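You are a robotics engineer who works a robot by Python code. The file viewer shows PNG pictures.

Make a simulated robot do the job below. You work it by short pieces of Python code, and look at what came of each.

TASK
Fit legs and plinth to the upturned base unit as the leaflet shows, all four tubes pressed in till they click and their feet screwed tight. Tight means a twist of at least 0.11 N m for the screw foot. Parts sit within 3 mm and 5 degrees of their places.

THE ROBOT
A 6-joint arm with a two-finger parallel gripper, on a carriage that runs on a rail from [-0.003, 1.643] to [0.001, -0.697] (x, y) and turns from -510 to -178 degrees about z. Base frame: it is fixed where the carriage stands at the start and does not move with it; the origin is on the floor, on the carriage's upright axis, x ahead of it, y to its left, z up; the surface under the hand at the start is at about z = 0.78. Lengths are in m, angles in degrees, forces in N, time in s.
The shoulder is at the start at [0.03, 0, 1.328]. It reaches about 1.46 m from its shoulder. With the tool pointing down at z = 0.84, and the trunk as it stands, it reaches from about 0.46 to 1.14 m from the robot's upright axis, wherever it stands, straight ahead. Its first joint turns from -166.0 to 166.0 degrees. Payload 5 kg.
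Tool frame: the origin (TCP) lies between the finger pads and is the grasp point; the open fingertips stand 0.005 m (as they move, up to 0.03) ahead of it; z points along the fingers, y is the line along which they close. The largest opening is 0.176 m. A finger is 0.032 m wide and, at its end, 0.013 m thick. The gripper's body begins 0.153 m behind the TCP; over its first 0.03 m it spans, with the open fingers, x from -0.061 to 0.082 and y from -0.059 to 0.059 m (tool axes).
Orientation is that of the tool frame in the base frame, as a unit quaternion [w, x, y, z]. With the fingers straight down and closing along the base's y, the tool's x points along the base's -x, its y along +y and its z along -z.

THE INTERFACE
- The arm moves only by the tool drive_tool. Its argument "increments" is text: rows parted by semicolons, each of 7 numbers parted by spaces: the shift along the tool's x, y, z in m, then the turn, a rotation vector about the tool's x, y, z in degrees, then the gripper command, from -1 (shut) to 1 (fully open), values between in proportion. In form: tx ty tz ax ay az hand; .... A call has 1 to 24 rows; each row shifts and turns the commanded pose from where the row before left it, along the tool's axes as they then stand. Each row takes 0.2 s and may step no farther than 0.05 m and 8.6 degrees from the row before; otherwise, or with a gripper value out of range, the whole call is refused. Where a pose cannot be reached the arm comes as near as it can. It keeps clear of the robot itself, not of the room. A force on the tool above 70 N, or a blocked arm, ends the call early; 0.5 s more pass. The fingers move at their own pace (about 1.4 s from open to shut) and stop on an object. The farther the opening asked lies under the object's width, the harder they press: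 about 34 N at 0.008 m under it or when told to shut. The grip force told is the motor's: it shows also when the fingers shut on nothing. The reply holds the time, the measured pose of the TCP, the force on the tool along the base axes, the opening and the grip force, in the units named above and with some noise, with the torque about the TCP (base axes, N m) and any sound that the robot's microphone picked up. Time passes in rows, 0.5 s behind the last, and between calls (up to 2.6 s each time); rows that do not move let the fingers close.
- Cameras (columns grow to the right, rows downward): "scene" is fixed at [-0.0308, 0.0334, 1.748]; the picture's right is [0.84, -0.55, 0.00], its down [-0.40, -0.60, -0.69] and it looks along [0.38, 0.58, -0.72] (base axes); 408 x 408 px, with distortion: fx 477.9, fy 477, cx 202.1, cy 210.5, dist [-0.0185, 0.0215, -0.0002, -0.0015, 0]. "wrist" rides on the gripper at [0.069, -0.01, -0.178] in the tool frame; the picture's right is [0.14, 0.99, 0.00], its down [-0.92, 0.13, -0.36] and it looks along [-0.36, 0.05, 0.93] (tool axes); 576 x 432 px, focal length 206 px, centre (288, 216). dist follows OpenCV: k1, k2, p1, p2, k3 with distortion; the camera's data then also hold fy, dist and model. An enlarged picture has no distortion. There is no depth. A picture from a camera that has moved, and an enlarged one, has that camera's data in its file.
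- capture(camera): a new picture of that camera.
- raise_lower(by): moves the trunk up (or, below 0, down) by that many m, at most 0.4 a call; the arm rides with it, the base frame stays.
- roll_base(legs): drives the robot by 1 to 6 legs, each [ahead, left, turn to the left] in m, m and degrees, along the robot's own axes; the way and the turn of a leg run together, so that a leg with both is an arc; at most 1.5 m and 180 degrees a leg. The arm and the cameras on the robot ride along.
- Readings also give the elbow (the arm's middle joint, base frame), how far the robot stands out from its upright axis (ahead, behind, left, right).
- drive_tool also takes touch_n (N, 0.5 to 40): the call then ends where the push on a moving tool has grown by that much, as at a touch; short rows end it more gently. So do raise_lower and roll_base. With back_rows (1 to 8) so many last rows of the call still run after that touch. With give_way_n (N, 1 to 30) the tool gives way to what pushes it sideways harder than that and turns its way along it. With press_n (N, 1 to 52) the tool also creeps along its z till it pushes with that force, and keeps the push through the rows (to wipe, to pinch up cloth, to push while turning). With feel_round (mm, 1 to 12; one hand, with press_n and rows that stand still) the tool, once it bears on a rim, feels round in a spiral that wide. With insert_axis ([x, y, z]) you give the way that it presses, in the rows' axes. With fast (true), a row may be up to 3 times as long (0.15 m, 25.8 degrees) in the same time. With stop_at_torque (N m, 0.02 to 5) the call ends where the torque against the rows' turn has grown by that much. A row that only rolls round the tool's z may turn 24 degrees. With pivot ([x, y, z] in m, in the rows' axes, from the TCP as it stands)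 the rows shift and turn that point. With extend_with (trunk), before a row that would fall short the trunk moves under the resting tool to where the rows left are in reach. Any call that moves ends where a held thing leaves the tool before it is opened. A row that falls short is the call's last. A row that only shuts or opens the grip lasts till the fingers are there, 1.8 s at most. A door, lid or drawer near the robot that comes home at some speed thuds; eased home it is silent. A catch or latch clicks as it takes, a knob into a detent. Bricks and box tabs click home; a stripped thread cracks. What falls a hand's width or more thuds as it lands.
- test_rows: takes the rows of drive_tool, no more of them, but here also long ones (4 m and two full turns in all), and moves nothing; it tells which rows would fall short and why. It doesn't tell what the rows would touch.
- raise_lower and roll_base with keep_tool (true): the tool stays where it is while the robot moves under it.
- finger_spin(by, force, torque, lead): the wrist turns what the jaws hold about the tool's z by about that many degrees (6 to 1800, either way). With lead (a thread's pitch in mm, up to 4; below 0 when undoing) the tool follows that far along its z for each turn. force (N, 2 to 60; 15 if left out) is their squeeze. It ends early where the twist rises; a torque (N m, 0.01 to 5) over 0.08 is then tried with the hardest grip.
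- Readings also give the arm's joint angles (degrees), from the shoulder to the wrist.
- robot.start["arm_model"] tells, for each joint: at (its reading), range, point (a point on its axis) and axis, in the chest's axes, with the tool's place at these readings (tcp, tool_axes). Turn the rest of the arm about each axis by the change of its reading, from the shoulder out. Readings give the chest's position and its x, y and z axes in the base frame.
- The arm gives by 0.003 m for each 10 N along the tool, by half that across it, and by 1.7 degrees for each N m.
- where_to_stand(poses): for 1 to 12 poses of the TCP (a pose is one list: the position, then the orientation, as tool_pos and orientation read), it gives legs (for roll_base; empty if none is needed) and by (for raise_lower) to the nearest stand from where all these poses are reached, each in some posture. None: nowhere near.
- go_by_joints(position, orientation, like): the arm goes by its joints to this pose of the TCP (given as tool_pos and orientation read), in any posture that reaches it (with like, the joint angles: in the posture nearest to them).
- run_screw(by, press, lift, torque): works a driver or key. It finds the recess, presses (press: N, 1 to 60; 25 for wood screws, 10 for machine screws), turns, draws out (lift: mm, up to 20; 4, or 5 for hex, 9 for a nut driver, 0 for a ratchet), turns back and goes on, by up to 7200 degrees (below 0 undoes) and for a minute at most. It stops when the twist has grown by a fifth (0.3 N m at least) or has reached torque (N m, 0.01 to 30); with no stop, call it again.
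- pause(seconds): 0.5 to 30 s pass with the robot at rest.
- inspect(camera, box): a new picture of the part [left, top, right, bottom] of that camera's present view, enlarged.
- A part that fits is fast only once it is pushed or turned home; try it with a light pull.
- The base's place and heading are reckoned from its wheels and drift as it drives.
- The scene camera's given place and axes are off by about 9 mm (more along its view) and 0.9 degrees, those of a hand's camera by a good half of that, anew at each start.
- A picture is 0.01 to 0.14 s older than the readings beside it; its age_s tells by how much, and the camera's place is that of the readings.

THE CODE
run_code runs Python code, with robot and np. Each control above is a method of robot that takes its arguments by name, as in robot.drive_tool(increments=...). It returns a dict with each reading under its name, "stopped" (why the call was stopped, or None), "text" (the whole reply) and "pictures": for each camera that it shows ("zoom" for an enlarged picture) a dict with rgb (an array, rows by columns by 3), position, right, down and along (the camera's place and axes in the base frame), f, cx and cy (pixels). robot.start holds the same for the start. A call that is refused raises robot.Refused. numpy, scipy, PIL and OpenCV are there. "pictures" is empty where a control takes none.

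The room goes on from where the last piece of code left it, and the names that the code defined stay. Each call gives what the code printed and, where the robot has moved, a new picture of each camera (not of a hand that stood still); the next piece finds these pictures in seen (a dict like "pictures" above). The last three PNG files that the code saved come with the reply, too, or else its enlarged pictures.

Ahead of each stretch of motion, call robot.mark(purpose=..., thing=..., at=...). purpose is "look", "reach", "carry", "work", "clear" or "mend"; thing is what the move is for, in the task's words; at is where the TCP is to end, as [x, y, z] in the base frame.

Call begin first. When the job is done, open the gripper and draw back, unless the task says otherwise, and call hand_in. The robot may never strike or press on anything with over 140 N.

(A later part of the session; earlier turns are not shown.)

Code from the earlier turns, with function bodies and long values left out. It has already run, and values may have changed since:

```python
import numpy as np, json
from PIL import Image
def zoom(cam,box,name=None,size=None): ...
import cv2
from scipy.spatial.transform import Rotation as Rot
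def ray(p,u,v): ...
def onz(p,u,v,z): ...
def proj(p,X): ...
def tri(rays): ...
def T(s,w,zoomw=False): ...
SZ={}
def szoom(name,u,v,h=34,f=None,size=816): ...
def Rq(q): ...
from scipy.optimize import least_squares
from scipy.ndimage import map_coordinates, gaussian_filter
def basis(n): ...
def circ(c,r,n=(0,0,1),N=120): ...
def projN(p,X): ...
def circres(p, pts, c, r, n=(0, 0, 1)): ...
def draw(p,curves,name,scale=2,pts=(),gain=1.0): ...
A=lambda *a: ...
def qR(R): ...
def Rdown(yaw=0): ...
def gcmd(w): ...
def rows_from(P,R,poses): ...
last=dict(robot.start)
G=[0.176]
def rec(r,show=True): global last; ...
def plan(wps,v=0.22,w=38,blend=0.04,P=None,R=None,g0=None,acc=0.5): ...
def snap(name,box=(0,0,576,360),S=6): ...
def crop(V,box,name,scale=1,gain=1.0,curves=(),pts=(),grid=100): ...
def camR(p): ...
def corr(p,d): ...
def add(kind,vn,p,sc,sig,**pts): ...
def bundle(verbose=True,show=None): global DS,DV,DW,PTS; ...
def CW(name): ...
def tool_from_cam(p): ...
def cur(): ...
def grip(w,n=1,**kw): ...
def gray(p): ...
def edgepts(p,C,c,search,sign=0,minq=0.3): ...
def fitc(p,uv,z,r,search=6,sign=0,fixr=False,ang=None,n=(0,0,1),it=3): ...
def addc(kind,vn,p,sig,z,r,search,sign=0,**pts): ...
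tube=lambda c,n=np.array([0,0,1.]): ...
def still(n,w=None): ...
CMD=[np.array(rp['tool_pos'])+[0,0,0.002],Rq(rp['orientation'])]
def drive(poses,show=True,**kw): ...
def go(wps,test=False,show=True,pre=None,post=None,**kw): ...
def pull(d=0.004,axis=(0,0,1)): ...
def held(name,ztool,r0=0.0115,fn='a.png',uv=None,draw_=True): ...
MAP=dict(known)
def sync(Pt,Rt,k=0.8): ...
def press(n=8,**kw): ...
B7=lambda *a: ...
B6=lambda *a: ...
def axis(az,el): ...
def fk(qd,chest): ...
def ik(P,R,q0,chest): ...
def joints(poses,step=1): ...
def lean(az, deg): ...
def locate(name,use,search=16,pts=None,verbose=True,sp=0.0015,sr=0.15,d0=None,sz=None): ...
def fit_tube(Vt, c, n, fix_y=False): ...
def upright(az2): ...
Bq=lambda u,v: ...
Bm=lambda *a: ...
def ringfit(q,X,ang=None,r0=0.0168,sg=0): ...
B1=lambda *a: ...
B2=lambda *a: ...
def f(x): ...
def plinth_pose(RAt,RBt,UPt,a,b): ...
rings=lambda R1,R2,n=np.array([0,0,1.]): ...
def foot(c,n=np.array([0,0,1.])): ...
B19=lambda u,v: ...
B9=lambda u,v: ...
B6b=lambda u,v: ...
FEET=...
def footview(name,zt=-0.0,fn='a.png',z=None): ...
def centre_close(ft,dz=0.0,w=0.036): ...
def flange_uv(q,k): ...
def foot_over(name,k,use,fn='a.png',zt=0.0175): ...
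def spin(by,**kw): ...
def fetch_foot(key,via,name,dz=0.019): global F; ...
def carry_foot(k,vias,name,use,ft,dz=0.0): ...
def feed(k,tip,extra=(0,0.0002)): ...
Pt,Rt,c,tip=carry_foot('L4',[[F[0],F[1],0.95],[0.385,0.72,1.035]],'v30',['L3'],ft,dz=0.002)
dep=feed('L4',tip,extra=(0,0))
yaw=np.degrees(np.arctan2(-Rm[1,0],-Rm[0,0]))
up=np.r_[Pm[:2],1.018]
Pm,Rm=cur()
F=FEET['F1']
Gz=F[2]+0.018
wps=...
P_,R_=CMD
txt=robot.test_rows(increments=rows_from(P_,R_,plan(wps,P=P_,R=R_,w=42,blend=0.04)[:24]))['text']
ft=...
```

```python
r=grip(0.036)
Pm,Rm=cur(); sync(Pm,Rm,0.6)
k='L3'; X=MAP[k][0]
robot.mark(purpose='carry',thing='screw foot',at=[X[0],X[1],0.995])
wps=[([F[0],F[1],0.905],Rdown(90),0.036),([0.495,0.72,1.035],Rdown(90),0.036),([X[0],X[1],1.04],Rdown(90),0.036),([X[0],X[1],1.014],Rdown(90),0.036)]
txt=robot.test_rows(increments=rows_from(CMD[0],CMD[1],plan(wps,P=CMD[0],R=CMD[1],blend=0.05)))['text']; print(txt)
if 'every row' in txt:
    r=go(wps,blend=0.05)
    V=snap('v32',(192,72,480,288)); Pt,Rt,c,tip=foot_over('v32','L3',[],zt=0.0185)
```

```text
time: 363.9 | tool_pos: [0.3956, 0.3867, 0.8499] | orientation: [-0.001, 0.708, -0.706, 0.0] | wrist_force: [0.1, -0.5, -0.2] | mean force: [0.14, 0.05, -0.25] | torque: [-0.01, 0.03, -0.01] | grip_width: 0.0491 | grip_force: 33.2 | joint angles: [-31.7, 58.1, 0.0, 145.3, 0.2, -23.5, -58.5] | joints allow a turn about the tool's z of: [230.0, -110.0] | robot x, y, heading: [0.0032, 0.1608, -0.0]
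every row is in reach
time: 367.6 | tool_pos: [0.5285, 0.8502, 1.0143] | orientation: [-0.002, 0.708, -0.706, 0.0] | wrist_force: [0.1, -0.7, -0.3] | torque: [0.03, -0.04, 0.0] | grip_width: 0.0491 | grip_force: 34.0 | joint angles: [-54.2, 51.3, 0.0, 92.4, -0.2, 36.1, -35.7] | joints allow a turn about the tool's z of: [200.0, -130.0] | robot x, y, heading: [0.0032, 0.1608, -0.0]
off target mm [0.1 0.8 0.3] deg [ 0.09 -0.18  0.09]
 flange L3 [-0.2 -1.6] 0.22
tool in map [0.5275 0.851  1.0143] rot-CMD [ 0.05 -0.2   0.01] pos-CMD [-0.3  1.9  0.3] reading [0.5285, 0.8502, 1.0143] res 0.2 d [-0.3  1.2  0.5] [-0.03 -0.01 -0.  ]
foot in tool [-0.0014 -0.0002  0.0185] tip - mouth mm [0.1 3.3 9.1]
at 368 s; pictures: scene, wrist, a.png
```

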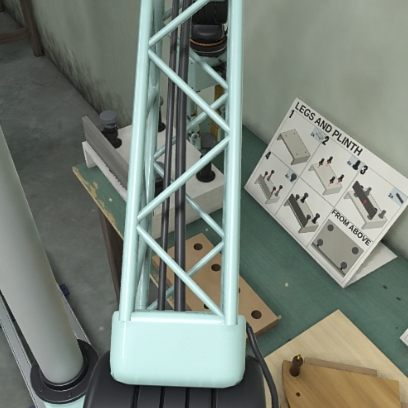

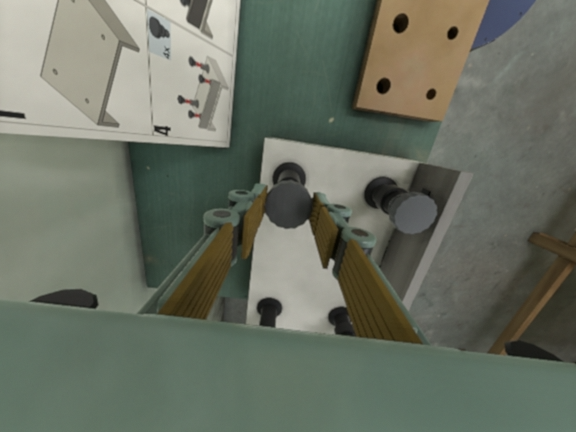

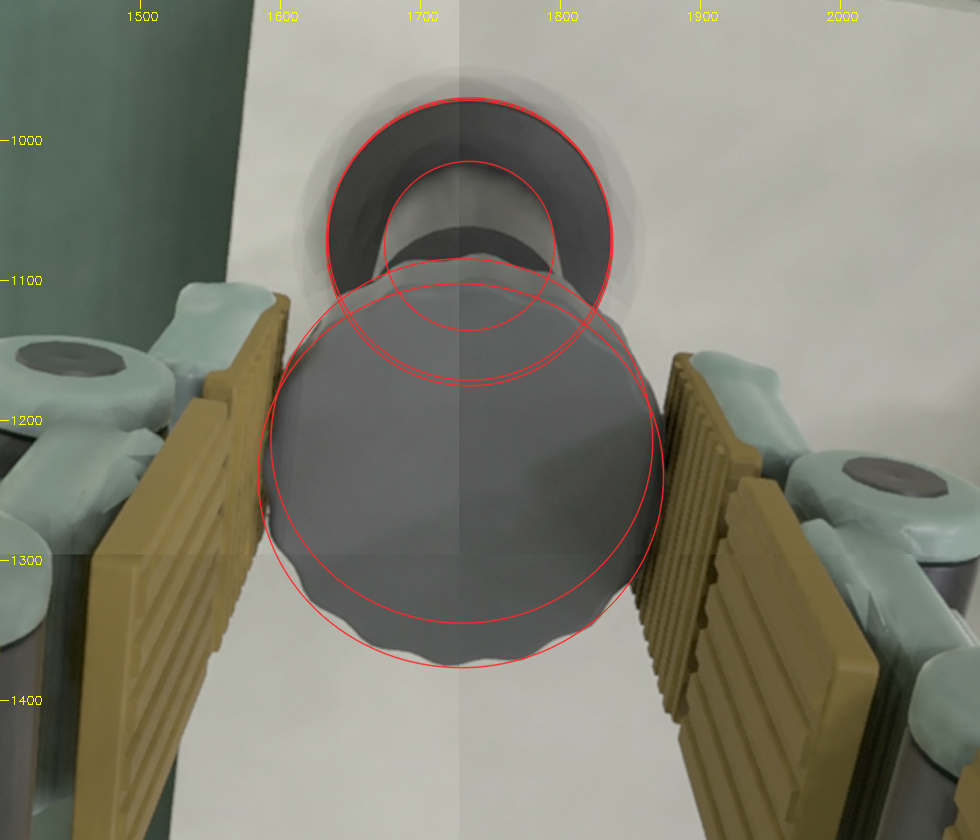

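```python
dep=feed('L3',tip,extra=(0,0.0004))
if 0.0065<dep<0.012:
    robot.mark(purpose='work',thing='screw foot',at=[0.528,0.849,0.985])
    r=spin(720,force=20,torque=0.17,lead=4)
    if not r['stopped']: r=spin(500,force=20,torque=0.17,lead=4)
```

```text
time: 369.4 | tool_pos: [0.5283, 0.8466, 0.9957] | orientation: [-0.001, 0.708, -0.706, 0.001] | wrist_force: [0.2, 0.6, -0.2] | torque: [-0.06, -0.01, -0.03] | grip_width: 0.0491 | grip_force: 33.7 | joint angles: [-54.1, 52.3, 0.0, 92.7, -0.3, 34.9, -35.7] | joints allow a turn about the tool's z of: [200.0, -130.0] | robot x, y, heading: [0.0032, 0.1608, -0.0] | stopped in row 7: the force on the tool changed by as much as was asked; the commanded pose now lies on the row's line, as far along as the tool got
stem in by mm 9.5
time: 408.0 | tool_pos: [0.5291, 0.847, 0.9891] | orientation: [-0.007, 0.71, 0.704, 0.001] | wrist_force: [-0.5, 0.1, 0.5] | mean force: [-0.11, 0.13, -0.11] | torque: [0.0, 0.01, -0.04] | grip_width: 0.0722 | grip_force: 0.1 | joint angles: [-53.7, 52.7, 0.0, 93.0, 1.5, 34.0, 142.9] | robot x, y, heading: [0.0032, 0.1608, -0.0] | fingers rolled: 720.0 | strokes: 5
time: 439.6 | tool_pos: [0.5292, 0.8472, 0.9863] | orientation: [-0.005, 0.229, 0.973, 0.004] | wrist_force: [-1.0, 0.1, 0.2] | torque: [0.0, 0.02, -0.04] | grip_width: 0.0494 | grip_force: 34.1 | joint angles: [-53.7, 53.0, 0.0, 92.9, 1.2, 33.9, 79.2] | robot x, y, heading: [0.0032, 0.1608, -0.0] | heard: pop | fingers rolled: 322.0 | strokes: 4 | stopped: it has come off its thread and is still held
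at 440 s; pictures: scene, wrist
```

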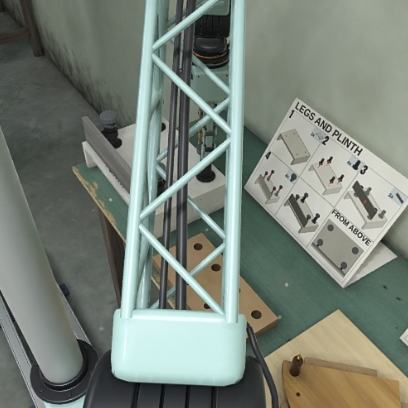

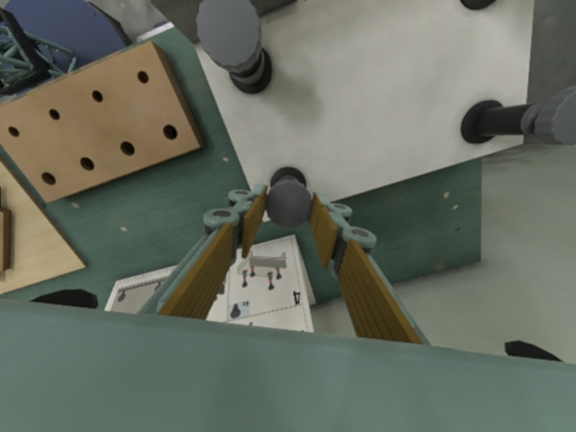

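```python
print(last['text'])
p=szoom('f1a',205,152,34); draw(corr(p,DS),[],'b.png',2,gain=1.6)
draw(corr(p,DS),tube(MAP['L3'][0])[1:5]+foot(MAP['L3'][0]+[0,0,0.0345])[:3],'c.png',2,gain=1.6)
V=snap('v33'); Pt,Rt=locate('v33',['thp'],pts=[flange_uv(CW('v33'),'L2')],sz=0.0006); q=CW('v33')
crop(q,(1100,0,2200,1500),'a.png',0.9,1.5,curves=tube(MAP['L3'][0])[2:5]+tube(MAP['L4'][0])[2:5]+foot(MAP['L3'][0]+[0,0,0.0345])[:2]+foot(MAP['L4'][0]+[0,0,0.0345])[:2])
```

```text
time: 439.6
tool_pos: [0.5292, 0.8472, 0.9863]
orientation: [-0.005, 0.229, 0.973, 0.004]
wrist_force: [-1.0, 0.1, 0.2]
torque: [0.0, 0.02, -0.04]
grip_width: 0.0494
grip_force: 34.1
joint angles: [-53.7, 53.0, 0.0, 92.9, 1.2, 33.9, 79.2]
elbow: [0.3533, 0.6024, 1.6846]
trunk travel left (down, up): [-0.295, 0.055]
robot x, y, heading: [0.0032, 0.1608, -0.0]
stands out: [0.601, 0.247, 1.712, 1.088]
chest position: [0.0003, 0.161, 1.3272]
chest axes: [[1.0, 0.0001, 0.0], [-0.0001, 1.0, 0.0], [0.0, 0.0, 1.0]]
heard: pop
fingers rolled: 322.0
strokes: 4
stopped: it has come off its thread and is still held
 flange L2 [ 1.4 -2.1] 0.17
  thp [ 1.1 -0.5] 0.0084 0.01 
tool in map [0.5276 0.8485 0.986 ] rot-CMD [ 0.08  0.02 -0.  ] pos-CMD [-1.6  1.3 -0.3] reading [0.5292, 0.8472, 0.9863] res 0.2 d [ 0.4 -0.7 -1.1] [ 0.07  0.09 -0.09]
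at 440 s; pictures: b.png, c.png, a.png
```

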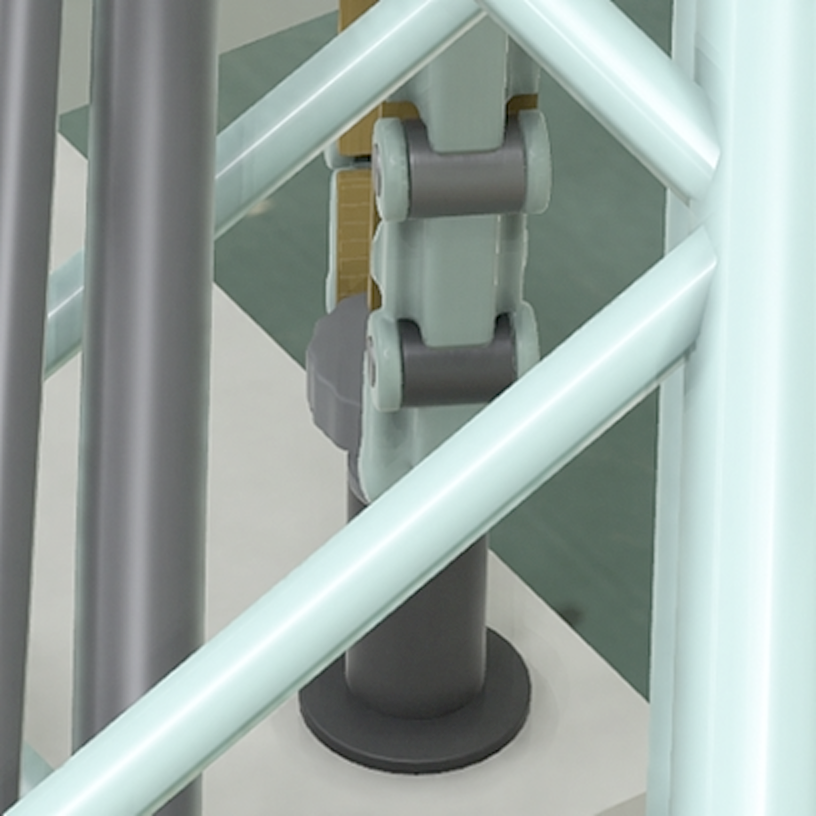

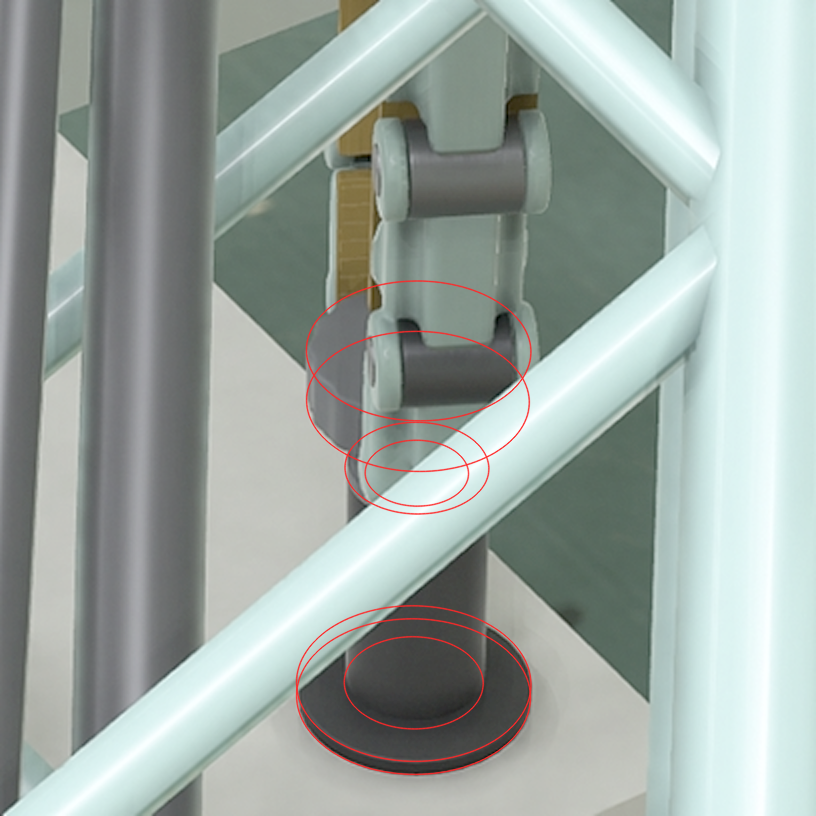

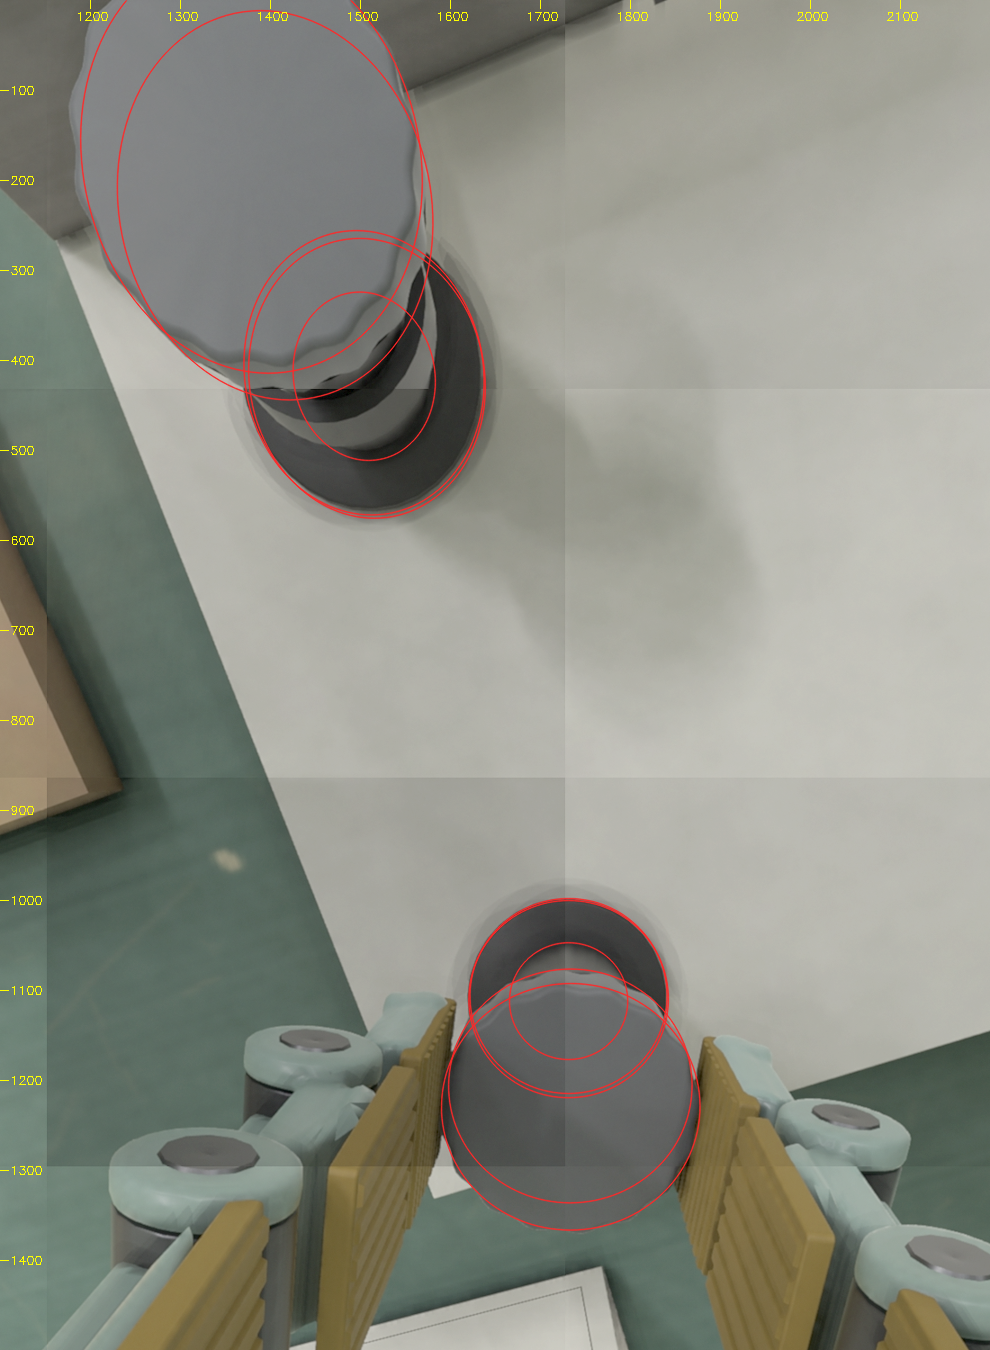

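```python
G[0]=0.036
robot.mark(purpose='mend',thing='tube',at=[0.529,0.847,0.991])
r=pull(0.005)
p=szoom('f1b',205,152,34); draw(corr(p,DS),tube(MAP['L3'][0])[1:5]+foot(MAP['L3'][0]+[0,0,0.0345])[:3],'c.png',2,gain=1.6)
```

```text
time: 440.5 | tool_pos: [0.5284, 0.847, 0.9928] | orientation: [-0.005, 0.229, 0.973, 0.004] | wrist_force: [-0.1, 0.3, -0.7] | mean force: [0.01, 0.06, -0.46] | torque: [0.0, 0.03, -0.02] | grip_width: 0.0494 | grip_force: 33.6 | joint angles: [-53.7, 52.6, 0.0, 92.9, 1.2, 34.3, 79.3] | joints allow a turn about the tool's z of: [90.0, -250.0] | robot x, y, heading: [0.0032, 0.1608, -0.0]
at 441 s; pictures: scene, wrist, c.png
```

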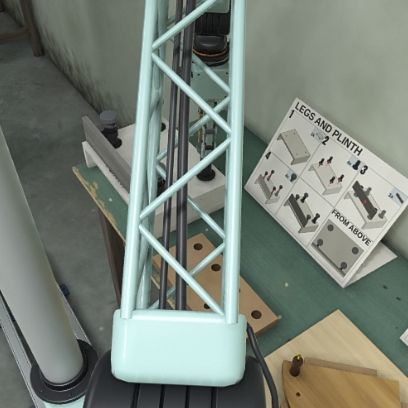

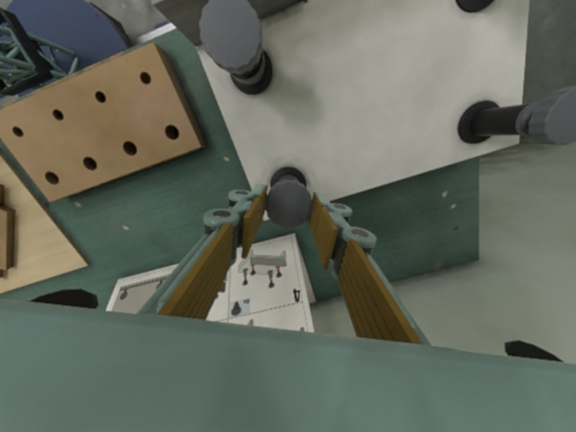

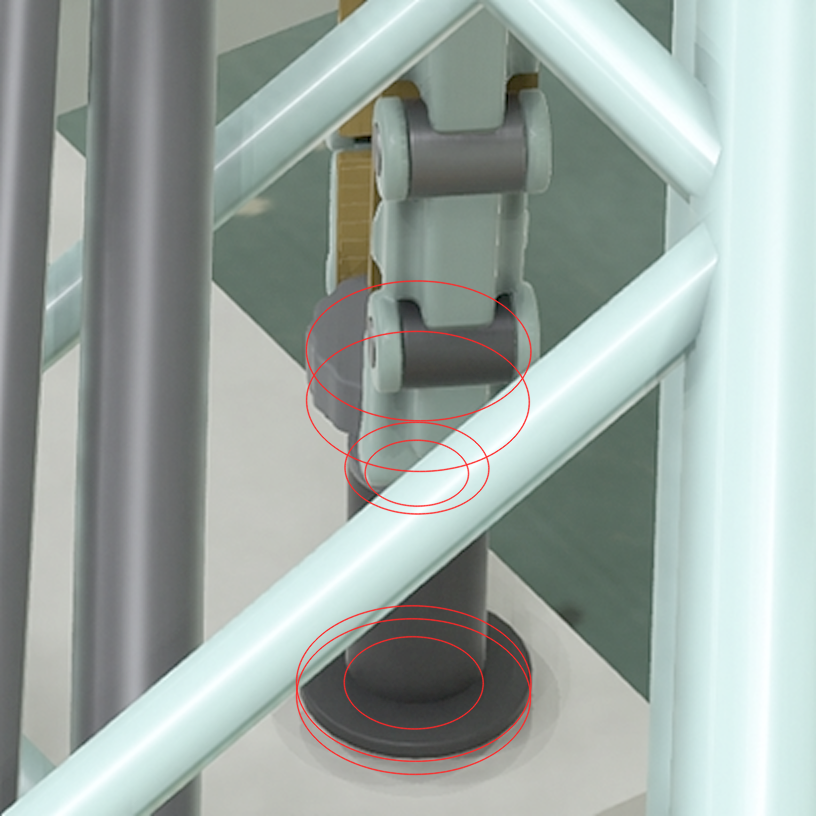

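```python
robot.mark(purpose='mend',thing='tube',at=[0.529,0.847,0.986])
p0=CMD[0].copy()
Rn=Rdown(np.degrees(np.arctan2(-CMD[1][1,0],-CMD[1][0,0])))
r=go([(p0+[0,0,0.0105],CMD[1],0.036)],v=0.05)
V=snap('v34'); Pt,Rt=locate('v34',['thp'],pts=[flange_uv(CW('v34'),'L2')],sz=0.0006); q=CW('v34')
X=MAP['L3'][0]-[0,0,0.066]; lift=Pt[2]-0.986
a0=np.degrees(np.arctan2(*(q['position']-X)[[1,0]]))
e,c,rr,m=fitc(q,projN(q,X+[0,0,lift+0.001])[0],X[2]+lift+0.001,0.0269,12,1,fixr=True,ang=lambda a:np.cos(np.radians(a-a0))>0.15); print('flange off',(c-X)*1e3,m)
p=szoom('f1c',205,152,34); draw(corr(p,DS),tube(c+[0,0,0.065])[2:6]+[circ(X,0.0075)],'c.png',2,gain=1.6)
```

```text
time: 441.4 | tool_pos: [0.5274, 0.8471, 1.0009] | orientation: [-0.005, 0.229, 0.973, 0.004] | wrist_force: [0.2, -0.1, 0.1] | torque: [-0.03, -0.02, -0.01] | grip_width: 0.0494 | grip_force: 33.5 | joint angles: [-53.8, 51.9, 0.0, 93.0, 1.2, 34.9, 79.4] | joints allow a turn about the tool's z of: [90.0, -250.0] | robot x, y, heading: [0.0032, 0.1608, -0.0]
off target mm [-2.1  0.3 -0.5] deg [ 0.01 -0.03 -0.05]
 flange L2 [ 0.6 -1.4] 0.17
  thp [ 0.1 -0.8] 0.0084 0.0 
tool in map [0.5265 0.8487 1.0017] rot-CMD [ 0.09 -0.02 -0.02] pos-CMD [-2.7  1.5 -0.1] reading [0.5274, 0.8471, 1.0009] res 0.2 d [ 0.4 -0.2 -0.2] [ 0.06  0.08 -0.05]
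flange off [-1.1305 -0.2425 16.6898] 0.23196673104987414
at 441 s; pictures: scene, wrist, c.png
```

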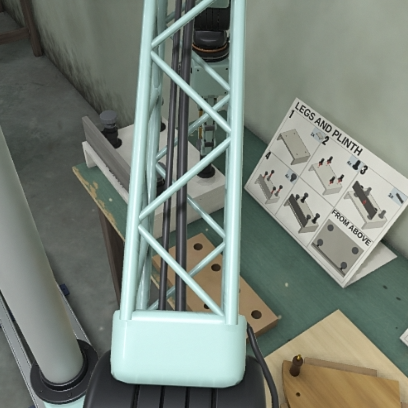

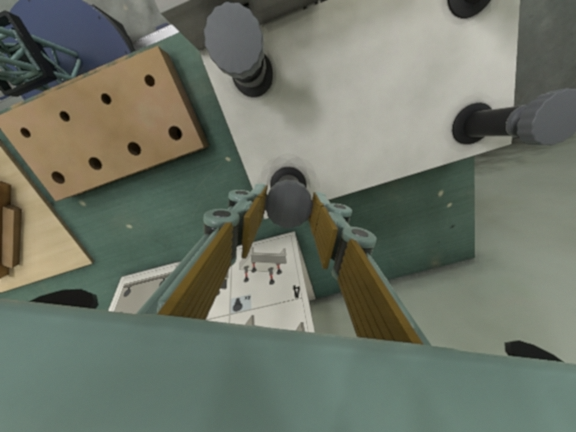

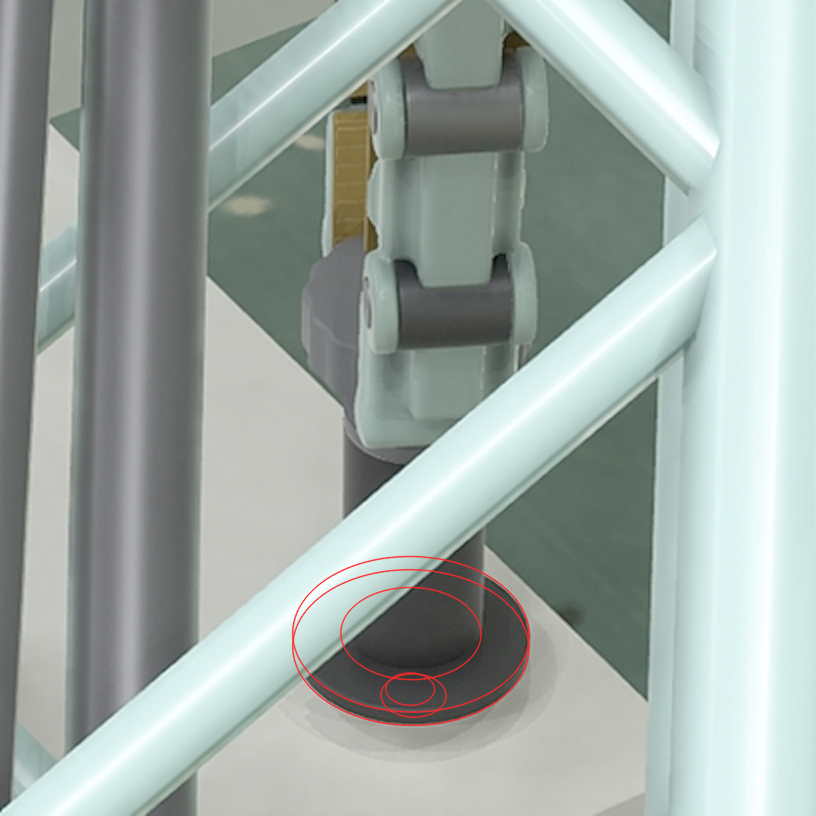

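```python
r=go([(CMD[0]+[0.0009,0.0002,-0.003],CMD[1],0.036)],v=0.05,show=False)
r=press(press_n=32,feel_round=3)
if 'snap' in r['text'] or 'click' in r['text']: r=pull(0.004)
p=szoom('f1d',205,152,34); draw(corr(p,DS),tube(MAP['L3'][0])[1:5]+foot(MAP['L3'][0]+[0,0,0.0345])[:3],'c.png',2,gain=1.6)
```

```text
off target mm [-1.4 -0.9 -0. ] deg [ 0.05  0.09 -0.06]
time: 460.0 | tool_pos: [0.5266, 0.8472, 0.9861] | orientation: [-0.001, 0.234, 0.972, 0.006] | wrist_force: [2.6, -0.3, 6.1] | mean force: [-0.79, -0.97, 6.93] | torque: [0.1, -0.18, -0.03] | grip_width: 0.0494 | grip_force: 33.6 | joint angles: [-53.9, 52.8, 0.0, 93.3, 0.7, 33.3, 80.4] | joints allow a turn about the tool's z of: [90.0, -250.0] | the tool went since the first touch: [-0.0016, -0.0011, -0.0001] | robot x, y, heading: [0.0032, 0.1608, -0.0]
at 460 s; pictures: scene, wrist, c.png
```

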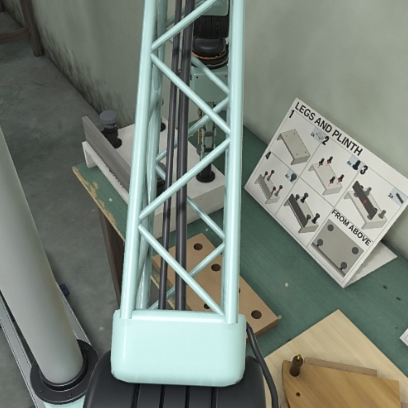

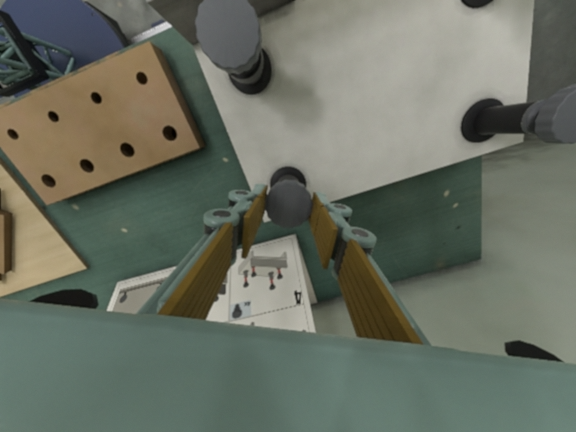

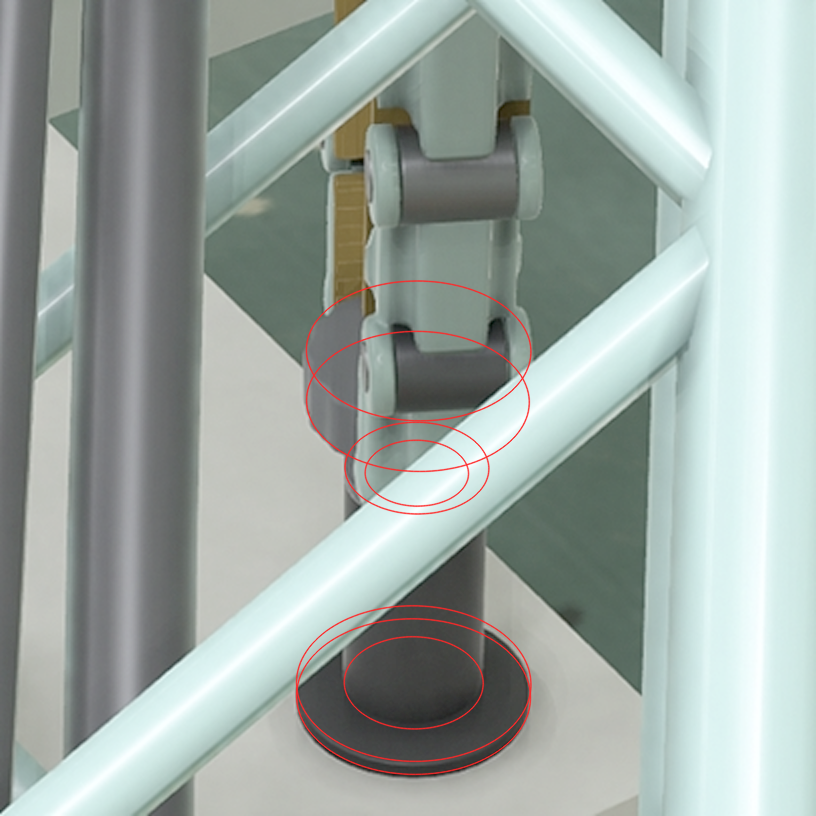

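```python
Rn=Rdown(np.degrees(np.arctan2(-CMD[1][1,0],-CMD[1][0,0]))); Rn=Rot.from_matrix([Rn,CMD[1]]).mean().as_matrix()
pp=np.array([0.5287,0.8475,CMD[0][2]+0.001])
r=drive([(pp,Rn,gcmd(0.036))]*3)
r=press(n=8,press_n=33)
```

```text
time: 460.7 | tool_pos: [0.5275, 0.8469, 0.9864] | orientation: [-0.003, 0.227, 0.974, 0.002] | wrist_force: [-0.9, -0.7, 4.4] | mean force: [-1.25, -0.35, 4.86] | torque: [0.06, 0.08, 0.01] | grip_width: 0.0494 | grip_force: 33.2 | joint angles: [-53.8, 53.1, 0.0, 92.6, 1.0, 34.4, 79.3] | joints allow a turn about the tool's z of: [90.0, -250.0] | robot x, y, heading: [0.0032, 0.1608, -0.0]
time: 462.5 | tool_pos: [0.5275, 0.8469, 0.986] | orientation: [-0.003, 0.227, 0.974, 0.003] | wrist_force: [-4.9, -3.2, 32.3] | mean force: [-3.96, -3.55, 27.7] | torque: [-0.04, 0.12, -0.02] | grip_width: 0.0494 | grip_force: 33.4 | joint angles: [-53.8, 53.2, 0.0, 92.5, 0.9, 34.2, 79.4] | joints allow a turn about the tool's z of: [90.0, -250.0] | robot x, y, heading: [0.0032, 0.1608, -0.0]
at 463 s; pictures: scene, wrist
```

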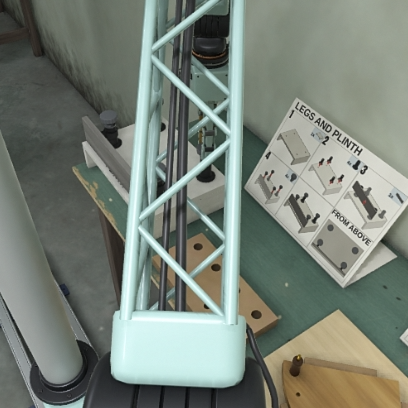

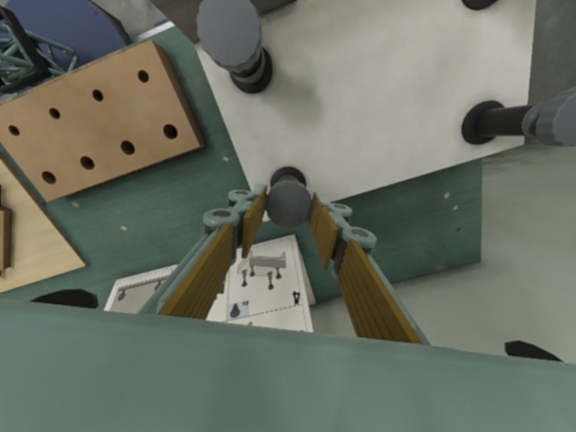

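```python
robot.mark(purpose='mend',thing='tube',at=[0.528,0.847,1.025])
p0=CMD[0].copy()
r=drive([(p0+[0,0,dz],CMD[1],gcmd(0.036)) for dz in (0.006,0.012,0.018,0.028,0.04,0.05)],touch_n=None) if False else drive([(p0+[0,0,dz],CMD[1],gcmd(0.036)) for dz in (0.007,0.013)]+[(p0+[0,0,0.013],CMD[1],gcmd(0.036))]*2)
print(r['tool_pos'],r['mean force'])
if r['mean force'][2]>-3 and r['tool_pos'][2]>0.9875:
    r=go([(CMD[0]+[0,0,0.036],CMD[1],0.036)],v=0.08)
    p=szoom('f1e',205,150,34); draw(corr(p,DS),[],'c.png',2,gain=1.8)
```

```text
time: 463.4 | tool_pos: [0.5275, 0.8469, 0.9862] | orientation: [-0.003, 0.228, 0.974, 0.003] | wrist_force: [0.0, -0.5, 3.1] | mean force: [0.6, 0.47, 2.2] | torque: [0.16, -0.1, -0.01] | grip_width: 0.0494 | grip_force: 33.5 | joint angles: [-53.9, 53.0, 0.0, 92.9, 0.7, 34.0, 79.6] | joints allow a turn about the tool's z of: [90.0, -250.0] | robot x, y, heading: [0.0032, 0.1608, -0.0]
[0.5275, 0.8469, 0.9862] [0.6, 0.47, 2.2]
at 463 s; pictures: scene, wrist
```

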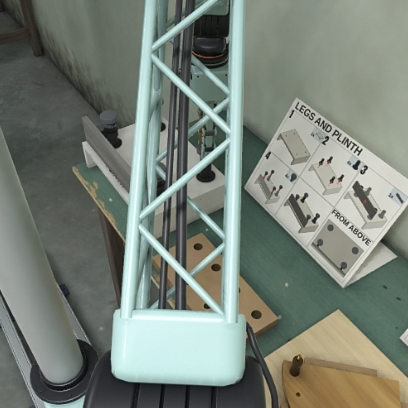

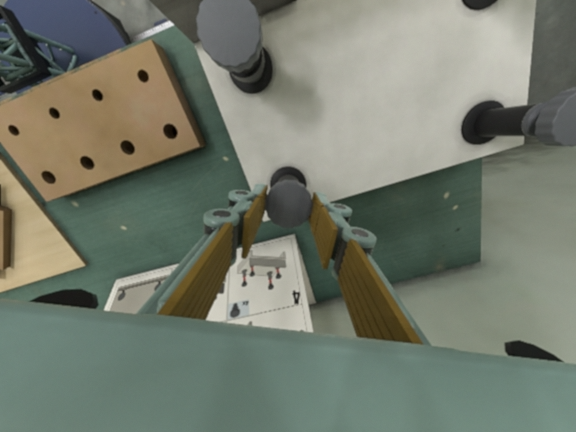

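```python
CMD[0]=np.array(last['tool_pos'])-[0,0,0.001]
r=pull(0.005)
if r['mean force'][2]>-3 and r['tool_pos'][2]>0.9878:
    r=go([(CMD[0]+[0,0,0.04],CMD[1],0.036)],v=0.08)
    p=szoom('f1e',205,152,34); draw(corr(p,DS),[],'c.png',2,gain=1.8)
```

```text
time: 464.3 | tool_pos: [0.5278, 0.846, 0.9898] | orientation: [-0.003, 0.227, 0.974, 0.002] | wrist_force: [0.0, 1.3, -0.6] | mean force: [0.12, 0.48, -0.88] | torque: [0.06, 0.0, 0.0] | grip_width: 0.0494 | grip_force: 33.1 | joint angles: [-53.9, 52.7, 0.0, 92.7, 0.8, 34.5, 79.5] | joints allow a turn about the tool's z of: [90.0, -250.0] | robot x, y, heading: [0.0032, 0.1608, -0.0]
time: 465.6 | tool_pos: [0.5274, 0.8481, 1.0299] | orientation: [-0.003, 0.227, 0.974, 0.001] | wrist_force: [-0.3, -0.4, -0.6] | torque: [-0.05, 0.0, -0.02] | grip_width: 0.0494 | grip_force: 33.3 | joint angles: [-53.9, 50.1, 0.0, 92.6, 0.6, 37.3, 79.7] | joints allow a turn about the tool's z of: [90.0, -250.0] | robot x, y, heading: [0.0032, 0.1608, -0.0]
off target mm [ 0.2  1.1 -1.1] deg [-0.24  0.12 -0.06]
at 466 s; pictures: scene, wrist, c.png
```

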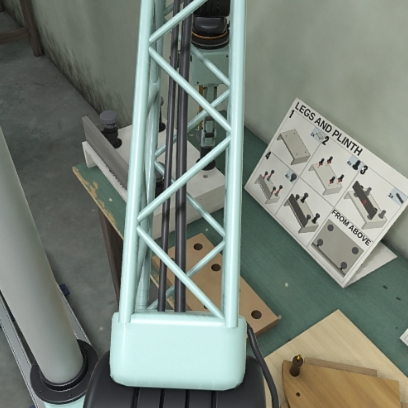

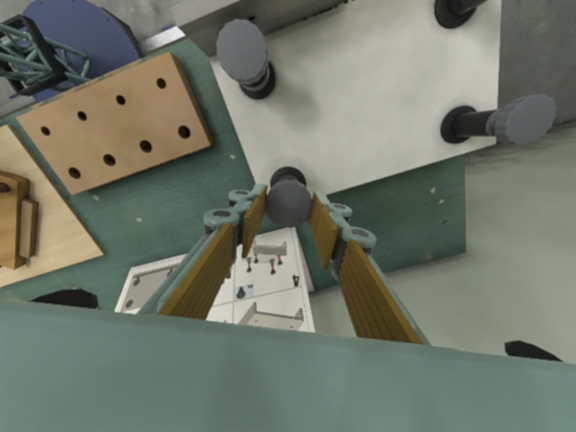

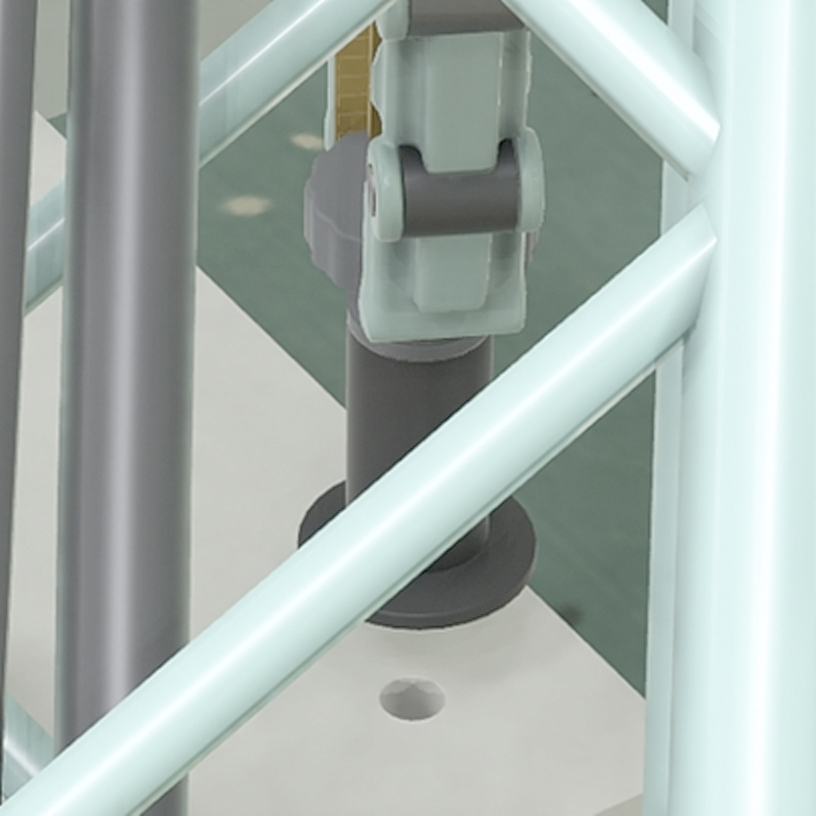

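```python
V=snap('v35'); q=CW('v35'); Pt,Rt=locate('v35',['thp','thm'],pts=[flange_uv(q,'L2'),flange_uv(q,'L1')],sz=0.0006); q=CW('v35')
X=MAP['L3'][0]-[0,0,0.066]; lift=Pt[2]-0.986
a0=np.degrees(np.arctan2(*(q['position']-X)[[1,0]]))
e,cf,rr,m=fitc(q,projN(q,X+[0,0,lift+0.001])[0],X[2]+lift+0.001,0.0269,12,1,fixr=True,ang=lambda a:np.cos(np.radians(a-a0))>0.15); print('flange off',(cf-X)*1e3,m)
z=X[2]+lift+0.1005
e,ck,rr,m=fitc(q,projN(q,np.r_[Pt[:2],z])[0],z,0.024,10,0,fixr=True,ang=lambda a:np.cos(np.radians(a-a0))<0.35); print('knob off',(ck-X)*1e3,m,'tool tilt',np.degrees(Rt[:2,2]))
crop(q,(1400,900,2100,1500),'a.png',1.4,1.4,curves=foot(ck)[:2]+tube(cf+[0,0,0.065])[2:5])
draw(corr(SZ['f1e'],DS),tube(cf+[0,0,0.065])[2:5]+foot(ck)[:3]+[circ(X,0.0075)],'c.png',2,gain=1.6)
```

```text
flange L2 [ 1.1 -1.9] 0.14
 flange L1 [ 1.2 -1.1] 0.12
  thp [ 0.6 -0.1] 0.0084 0.0 
  thm [ 0.  -0.2] 0.0084 0.01 
tool in map [0.5273 0.8487 1.0291] rot-CMD [-0.24  0.14 -0.01] pos-CMD [-0.2  1.8 -1.1] reading [0.5274, 0.8481, 1.0299] res 1.3 d [ 0.3 -0.8 -1. ] [-0.04  0.07 -0.09]
flange off [-0.7085 -1.2863 44.0789] 0.21349252575117617
knob off [  0.8334  -0.1875 143.5789] 2.2519115378633527 tool tilt [-0.398   0.1713]
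at 466 s; pictures: a.png, c.png
```

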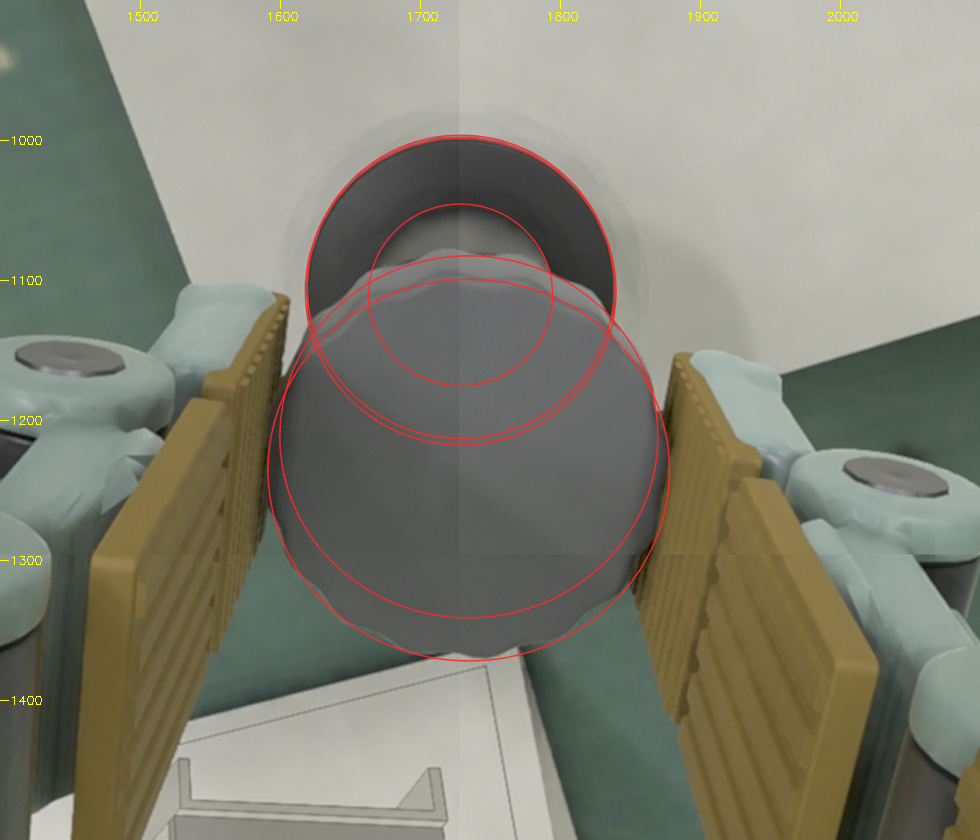

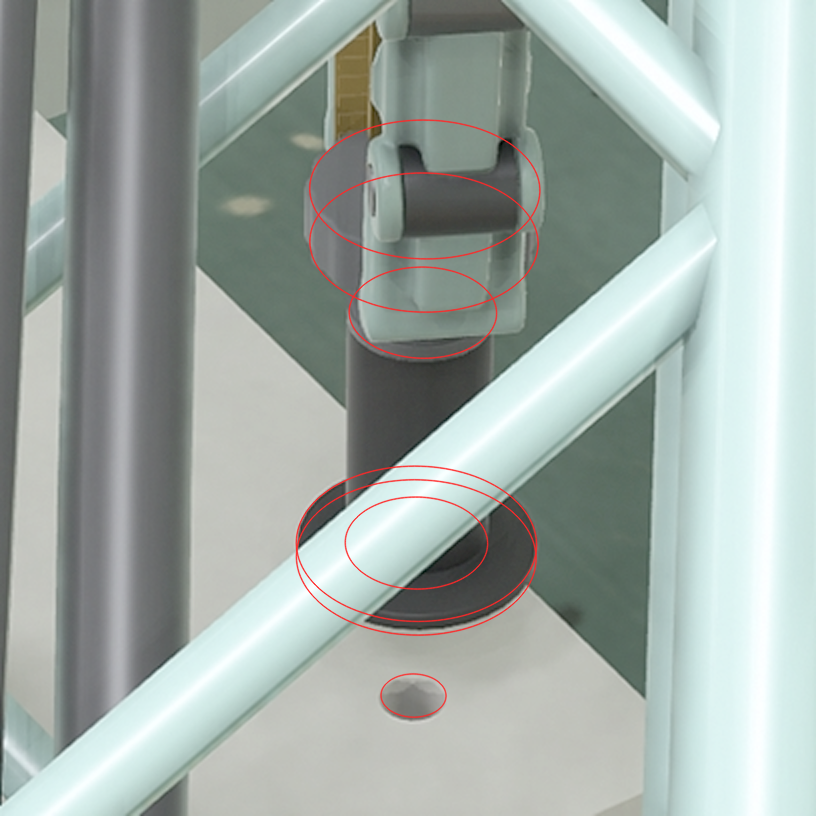

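```python
robot.mark(purpose='mend',thing='tube',at=[0.528,0.847,0.986])
p0=CMD[0]+[0.0003,0.0004,0]
r=go([(p0+[0,0,-0.028],CMD[1],0.036)],v=0.08,show=False)
p0=CMD[0].copy()
r=drive([(p0+[0,0,-dz],CMD[1],gcmd(0.036)) for dz in (0.003,0.007,0.011,0.014,0.017,0.02)],touch_n=6)
if r['tool_pos'][2]<0.991:
    r=press(n=8,press_n=36)
```

```text
off target mm [-0.3 -0.  -0.8] deg [-0.27  0.09 -0.05]
time: 468.6 | tool_pos: [0.5279, 0.8481, 0.9871] | orientation: [-0.003, 0.227, 0.974, 0.002] | wrist_force: [0.4, -0.3, 1.1] | torque: [-0.04, 0.02, 0.01] | grip_width: 0.0494 | grip_force: 33.5 | joint angles: [-53.9, 53.1, 0.0, 92.6, 0.7, 34.3, 79.6] | joints allow a turn about the tool's z of: [90.0, -250.0] | robot x, y, heading: [0.0032, 0.1608, -0.0] | stopped in row 6: the force on the tool changed by as much as was asked; the commanded pose now lies on the row's line, as far along as the tool got
time: 470.4 | tool_pos: [0.5278, 0.8482, 0.9867] | orientation: [-0.003, 0.227, 0.974, 0.002] | wrist_force: [-1.8, -4.9, 35.0] | mean force: [-2.3, -3.79, 28.37] | torque: [-0.08, 0.07, -0.01] | grip_width: 0.0494 | grip_force: 33.6 | joint angles: [-53.9, 53.2, 0.0, 92.4, 0.6, 34.3, 79.7] | joints allow a turn about the tool's z of: [90.0, -250.0] | robot x, y, heading: [0.0032, 0.1608, -0.0]
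at 470 s; pictures: scene, wrist
```

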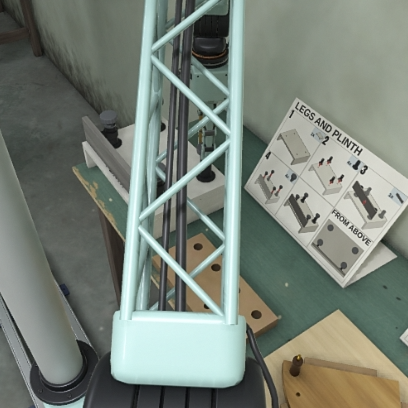

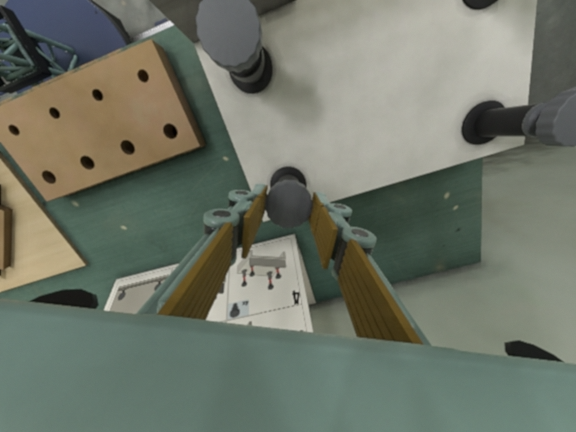

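```python
szoom('f1f',205,152,34)
p=zoom('scene',[145,145,235,235]); SZ['chk2']=p
X=MAP['L3'][0]-[0,0,0.066]
def flange_edge(nm):
    q=corr(SZ[nm],DS); dv=(q['position']-X)[:2]; a0=np.degrees(np.arctan2(dv[1],dv[0]))
    C=circ(X,0.0268,(0,0,1),180); pts,ok=edgepts(q,C,X,4,1); a=np.arange(180)*2; ok&=np.cos(np.radians(a-a0))>0.5
    def f(x): return circres(q,pts[ok],X+[0,0,x[0]],0.0268)
    s=least_squares(f,[0.0],x_scale=0.001,loss='soft_l1'); return round(s.x[0]*1e3,2),ok.sum(),round(np.median(np.abs(s.fun)),2)
for nm in ('chk','chk2','f1a','f1d','f1f'): print(nm,flange_edge(nm))
a=SZ['chk']['rgb'][95:185,220:330]; b=SZ['chk2']['rgb'][95:185,220:330]
im=cv2.resize(np.hstack([a,b]),None,fx=6,fy=6,interpolation=cv2.INTER_CUBIC); Image.fromarray((255*(im/255.)**(1/1.6)).astype(np.uint8)).save('a.png')
```

```text
chk (np.float64(0.79), np.int64(60), np.float64(0.35))
chk2 (np.float64(-0.61), np.int64(60), np.float64(0.22))
f1a (np.float64(-0.4), np.int64(60), np.float64(0.26))
f1d (np.float64(-1.33), np.int64(60), np.float64(0.18))
f1f (np.float64(-0.43), np.int64(60), np.float64(0.17))
at 470 s; pictures: a.png
```

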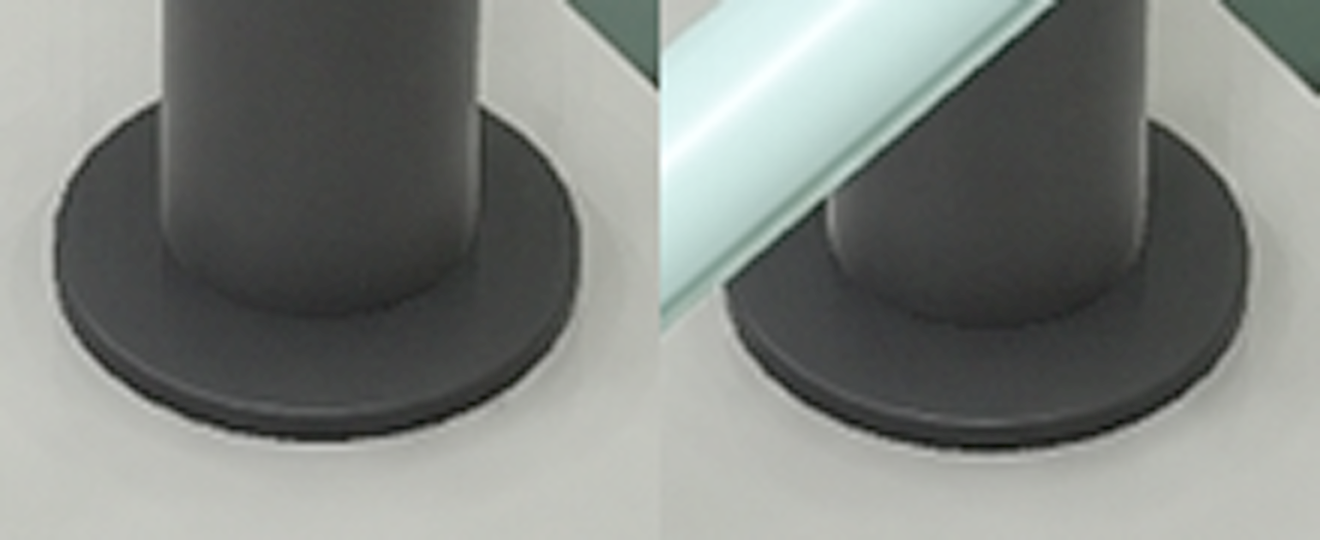

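```python
def line_off(nm,A_,B_):
    q=corr(SZ[nm],DS); g=cv2.GaussianBlur(q['rgb'].astype(np.float32),(0,0),0.8)
    E=projN(q,np.linspace(A_,B_,40)); t=E[-1]-E[0]; t/=np.linalg.norm(t); n=np.array([t[1],-t[0]])
    s=np.arange(-5,5.01,0.1); Q=E[:,None]+s[None,:,None]*n
    I=np.stack([map_coordinates(g[...,k],[Q[...,1]-.5,Q[...,0]-.5],order=3) for k in range(3)],-1)
    D=np.linalg.norm(np.gradient(I,axis=1),axis=2); return np.median(s[D.argmax(1)]),n
z=0.8647
for lab,(A_,B_) in dict(side=([0.50,0.7942,z],[0.545,0.7942,z]),back=([0.5725,0.81,z],[0.5725,0.835,z])).items():
    print(lab,[line_off(nm,np.array(A_),np.array(B_)) for nm in('chk','chk2')])
q=corr(SZ['chk'],DS)
for d in np.eye(3): print(projN(q,X+d*0.001)-projN(q,X))
a=SZ['chk']['rgb'][60:290,220:408]; b=SZ['chk2']['rgb'][60:290,220:408]
im=np.dstack([a[...,1],b[...,1],b[...,1]]); im=cv2.resize(im,None,fx=4,fy=4,interpolation=cv2.INTER_CUBIC); Image.fromarray(im).save('a.png')
```

```text
side [(np.float64(0.7999999999999794), array([-0.4137, -0.9104])), (np.float64(-1.7000000000000117), array([-0.4137, -0.9104]))]
back [(np.float64(-1.7763568394002505e-14), array([-0.692 ,  0.7219])), (np.float64(0.899999999999979), array([-0.692 ,  0.7219]))]
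[[ 1.3582 -0.5952]]
[[-0.9111 -0.9101]]
[[ 0.0183 -1.2283]]
at 470 s; pictures: a.png
```

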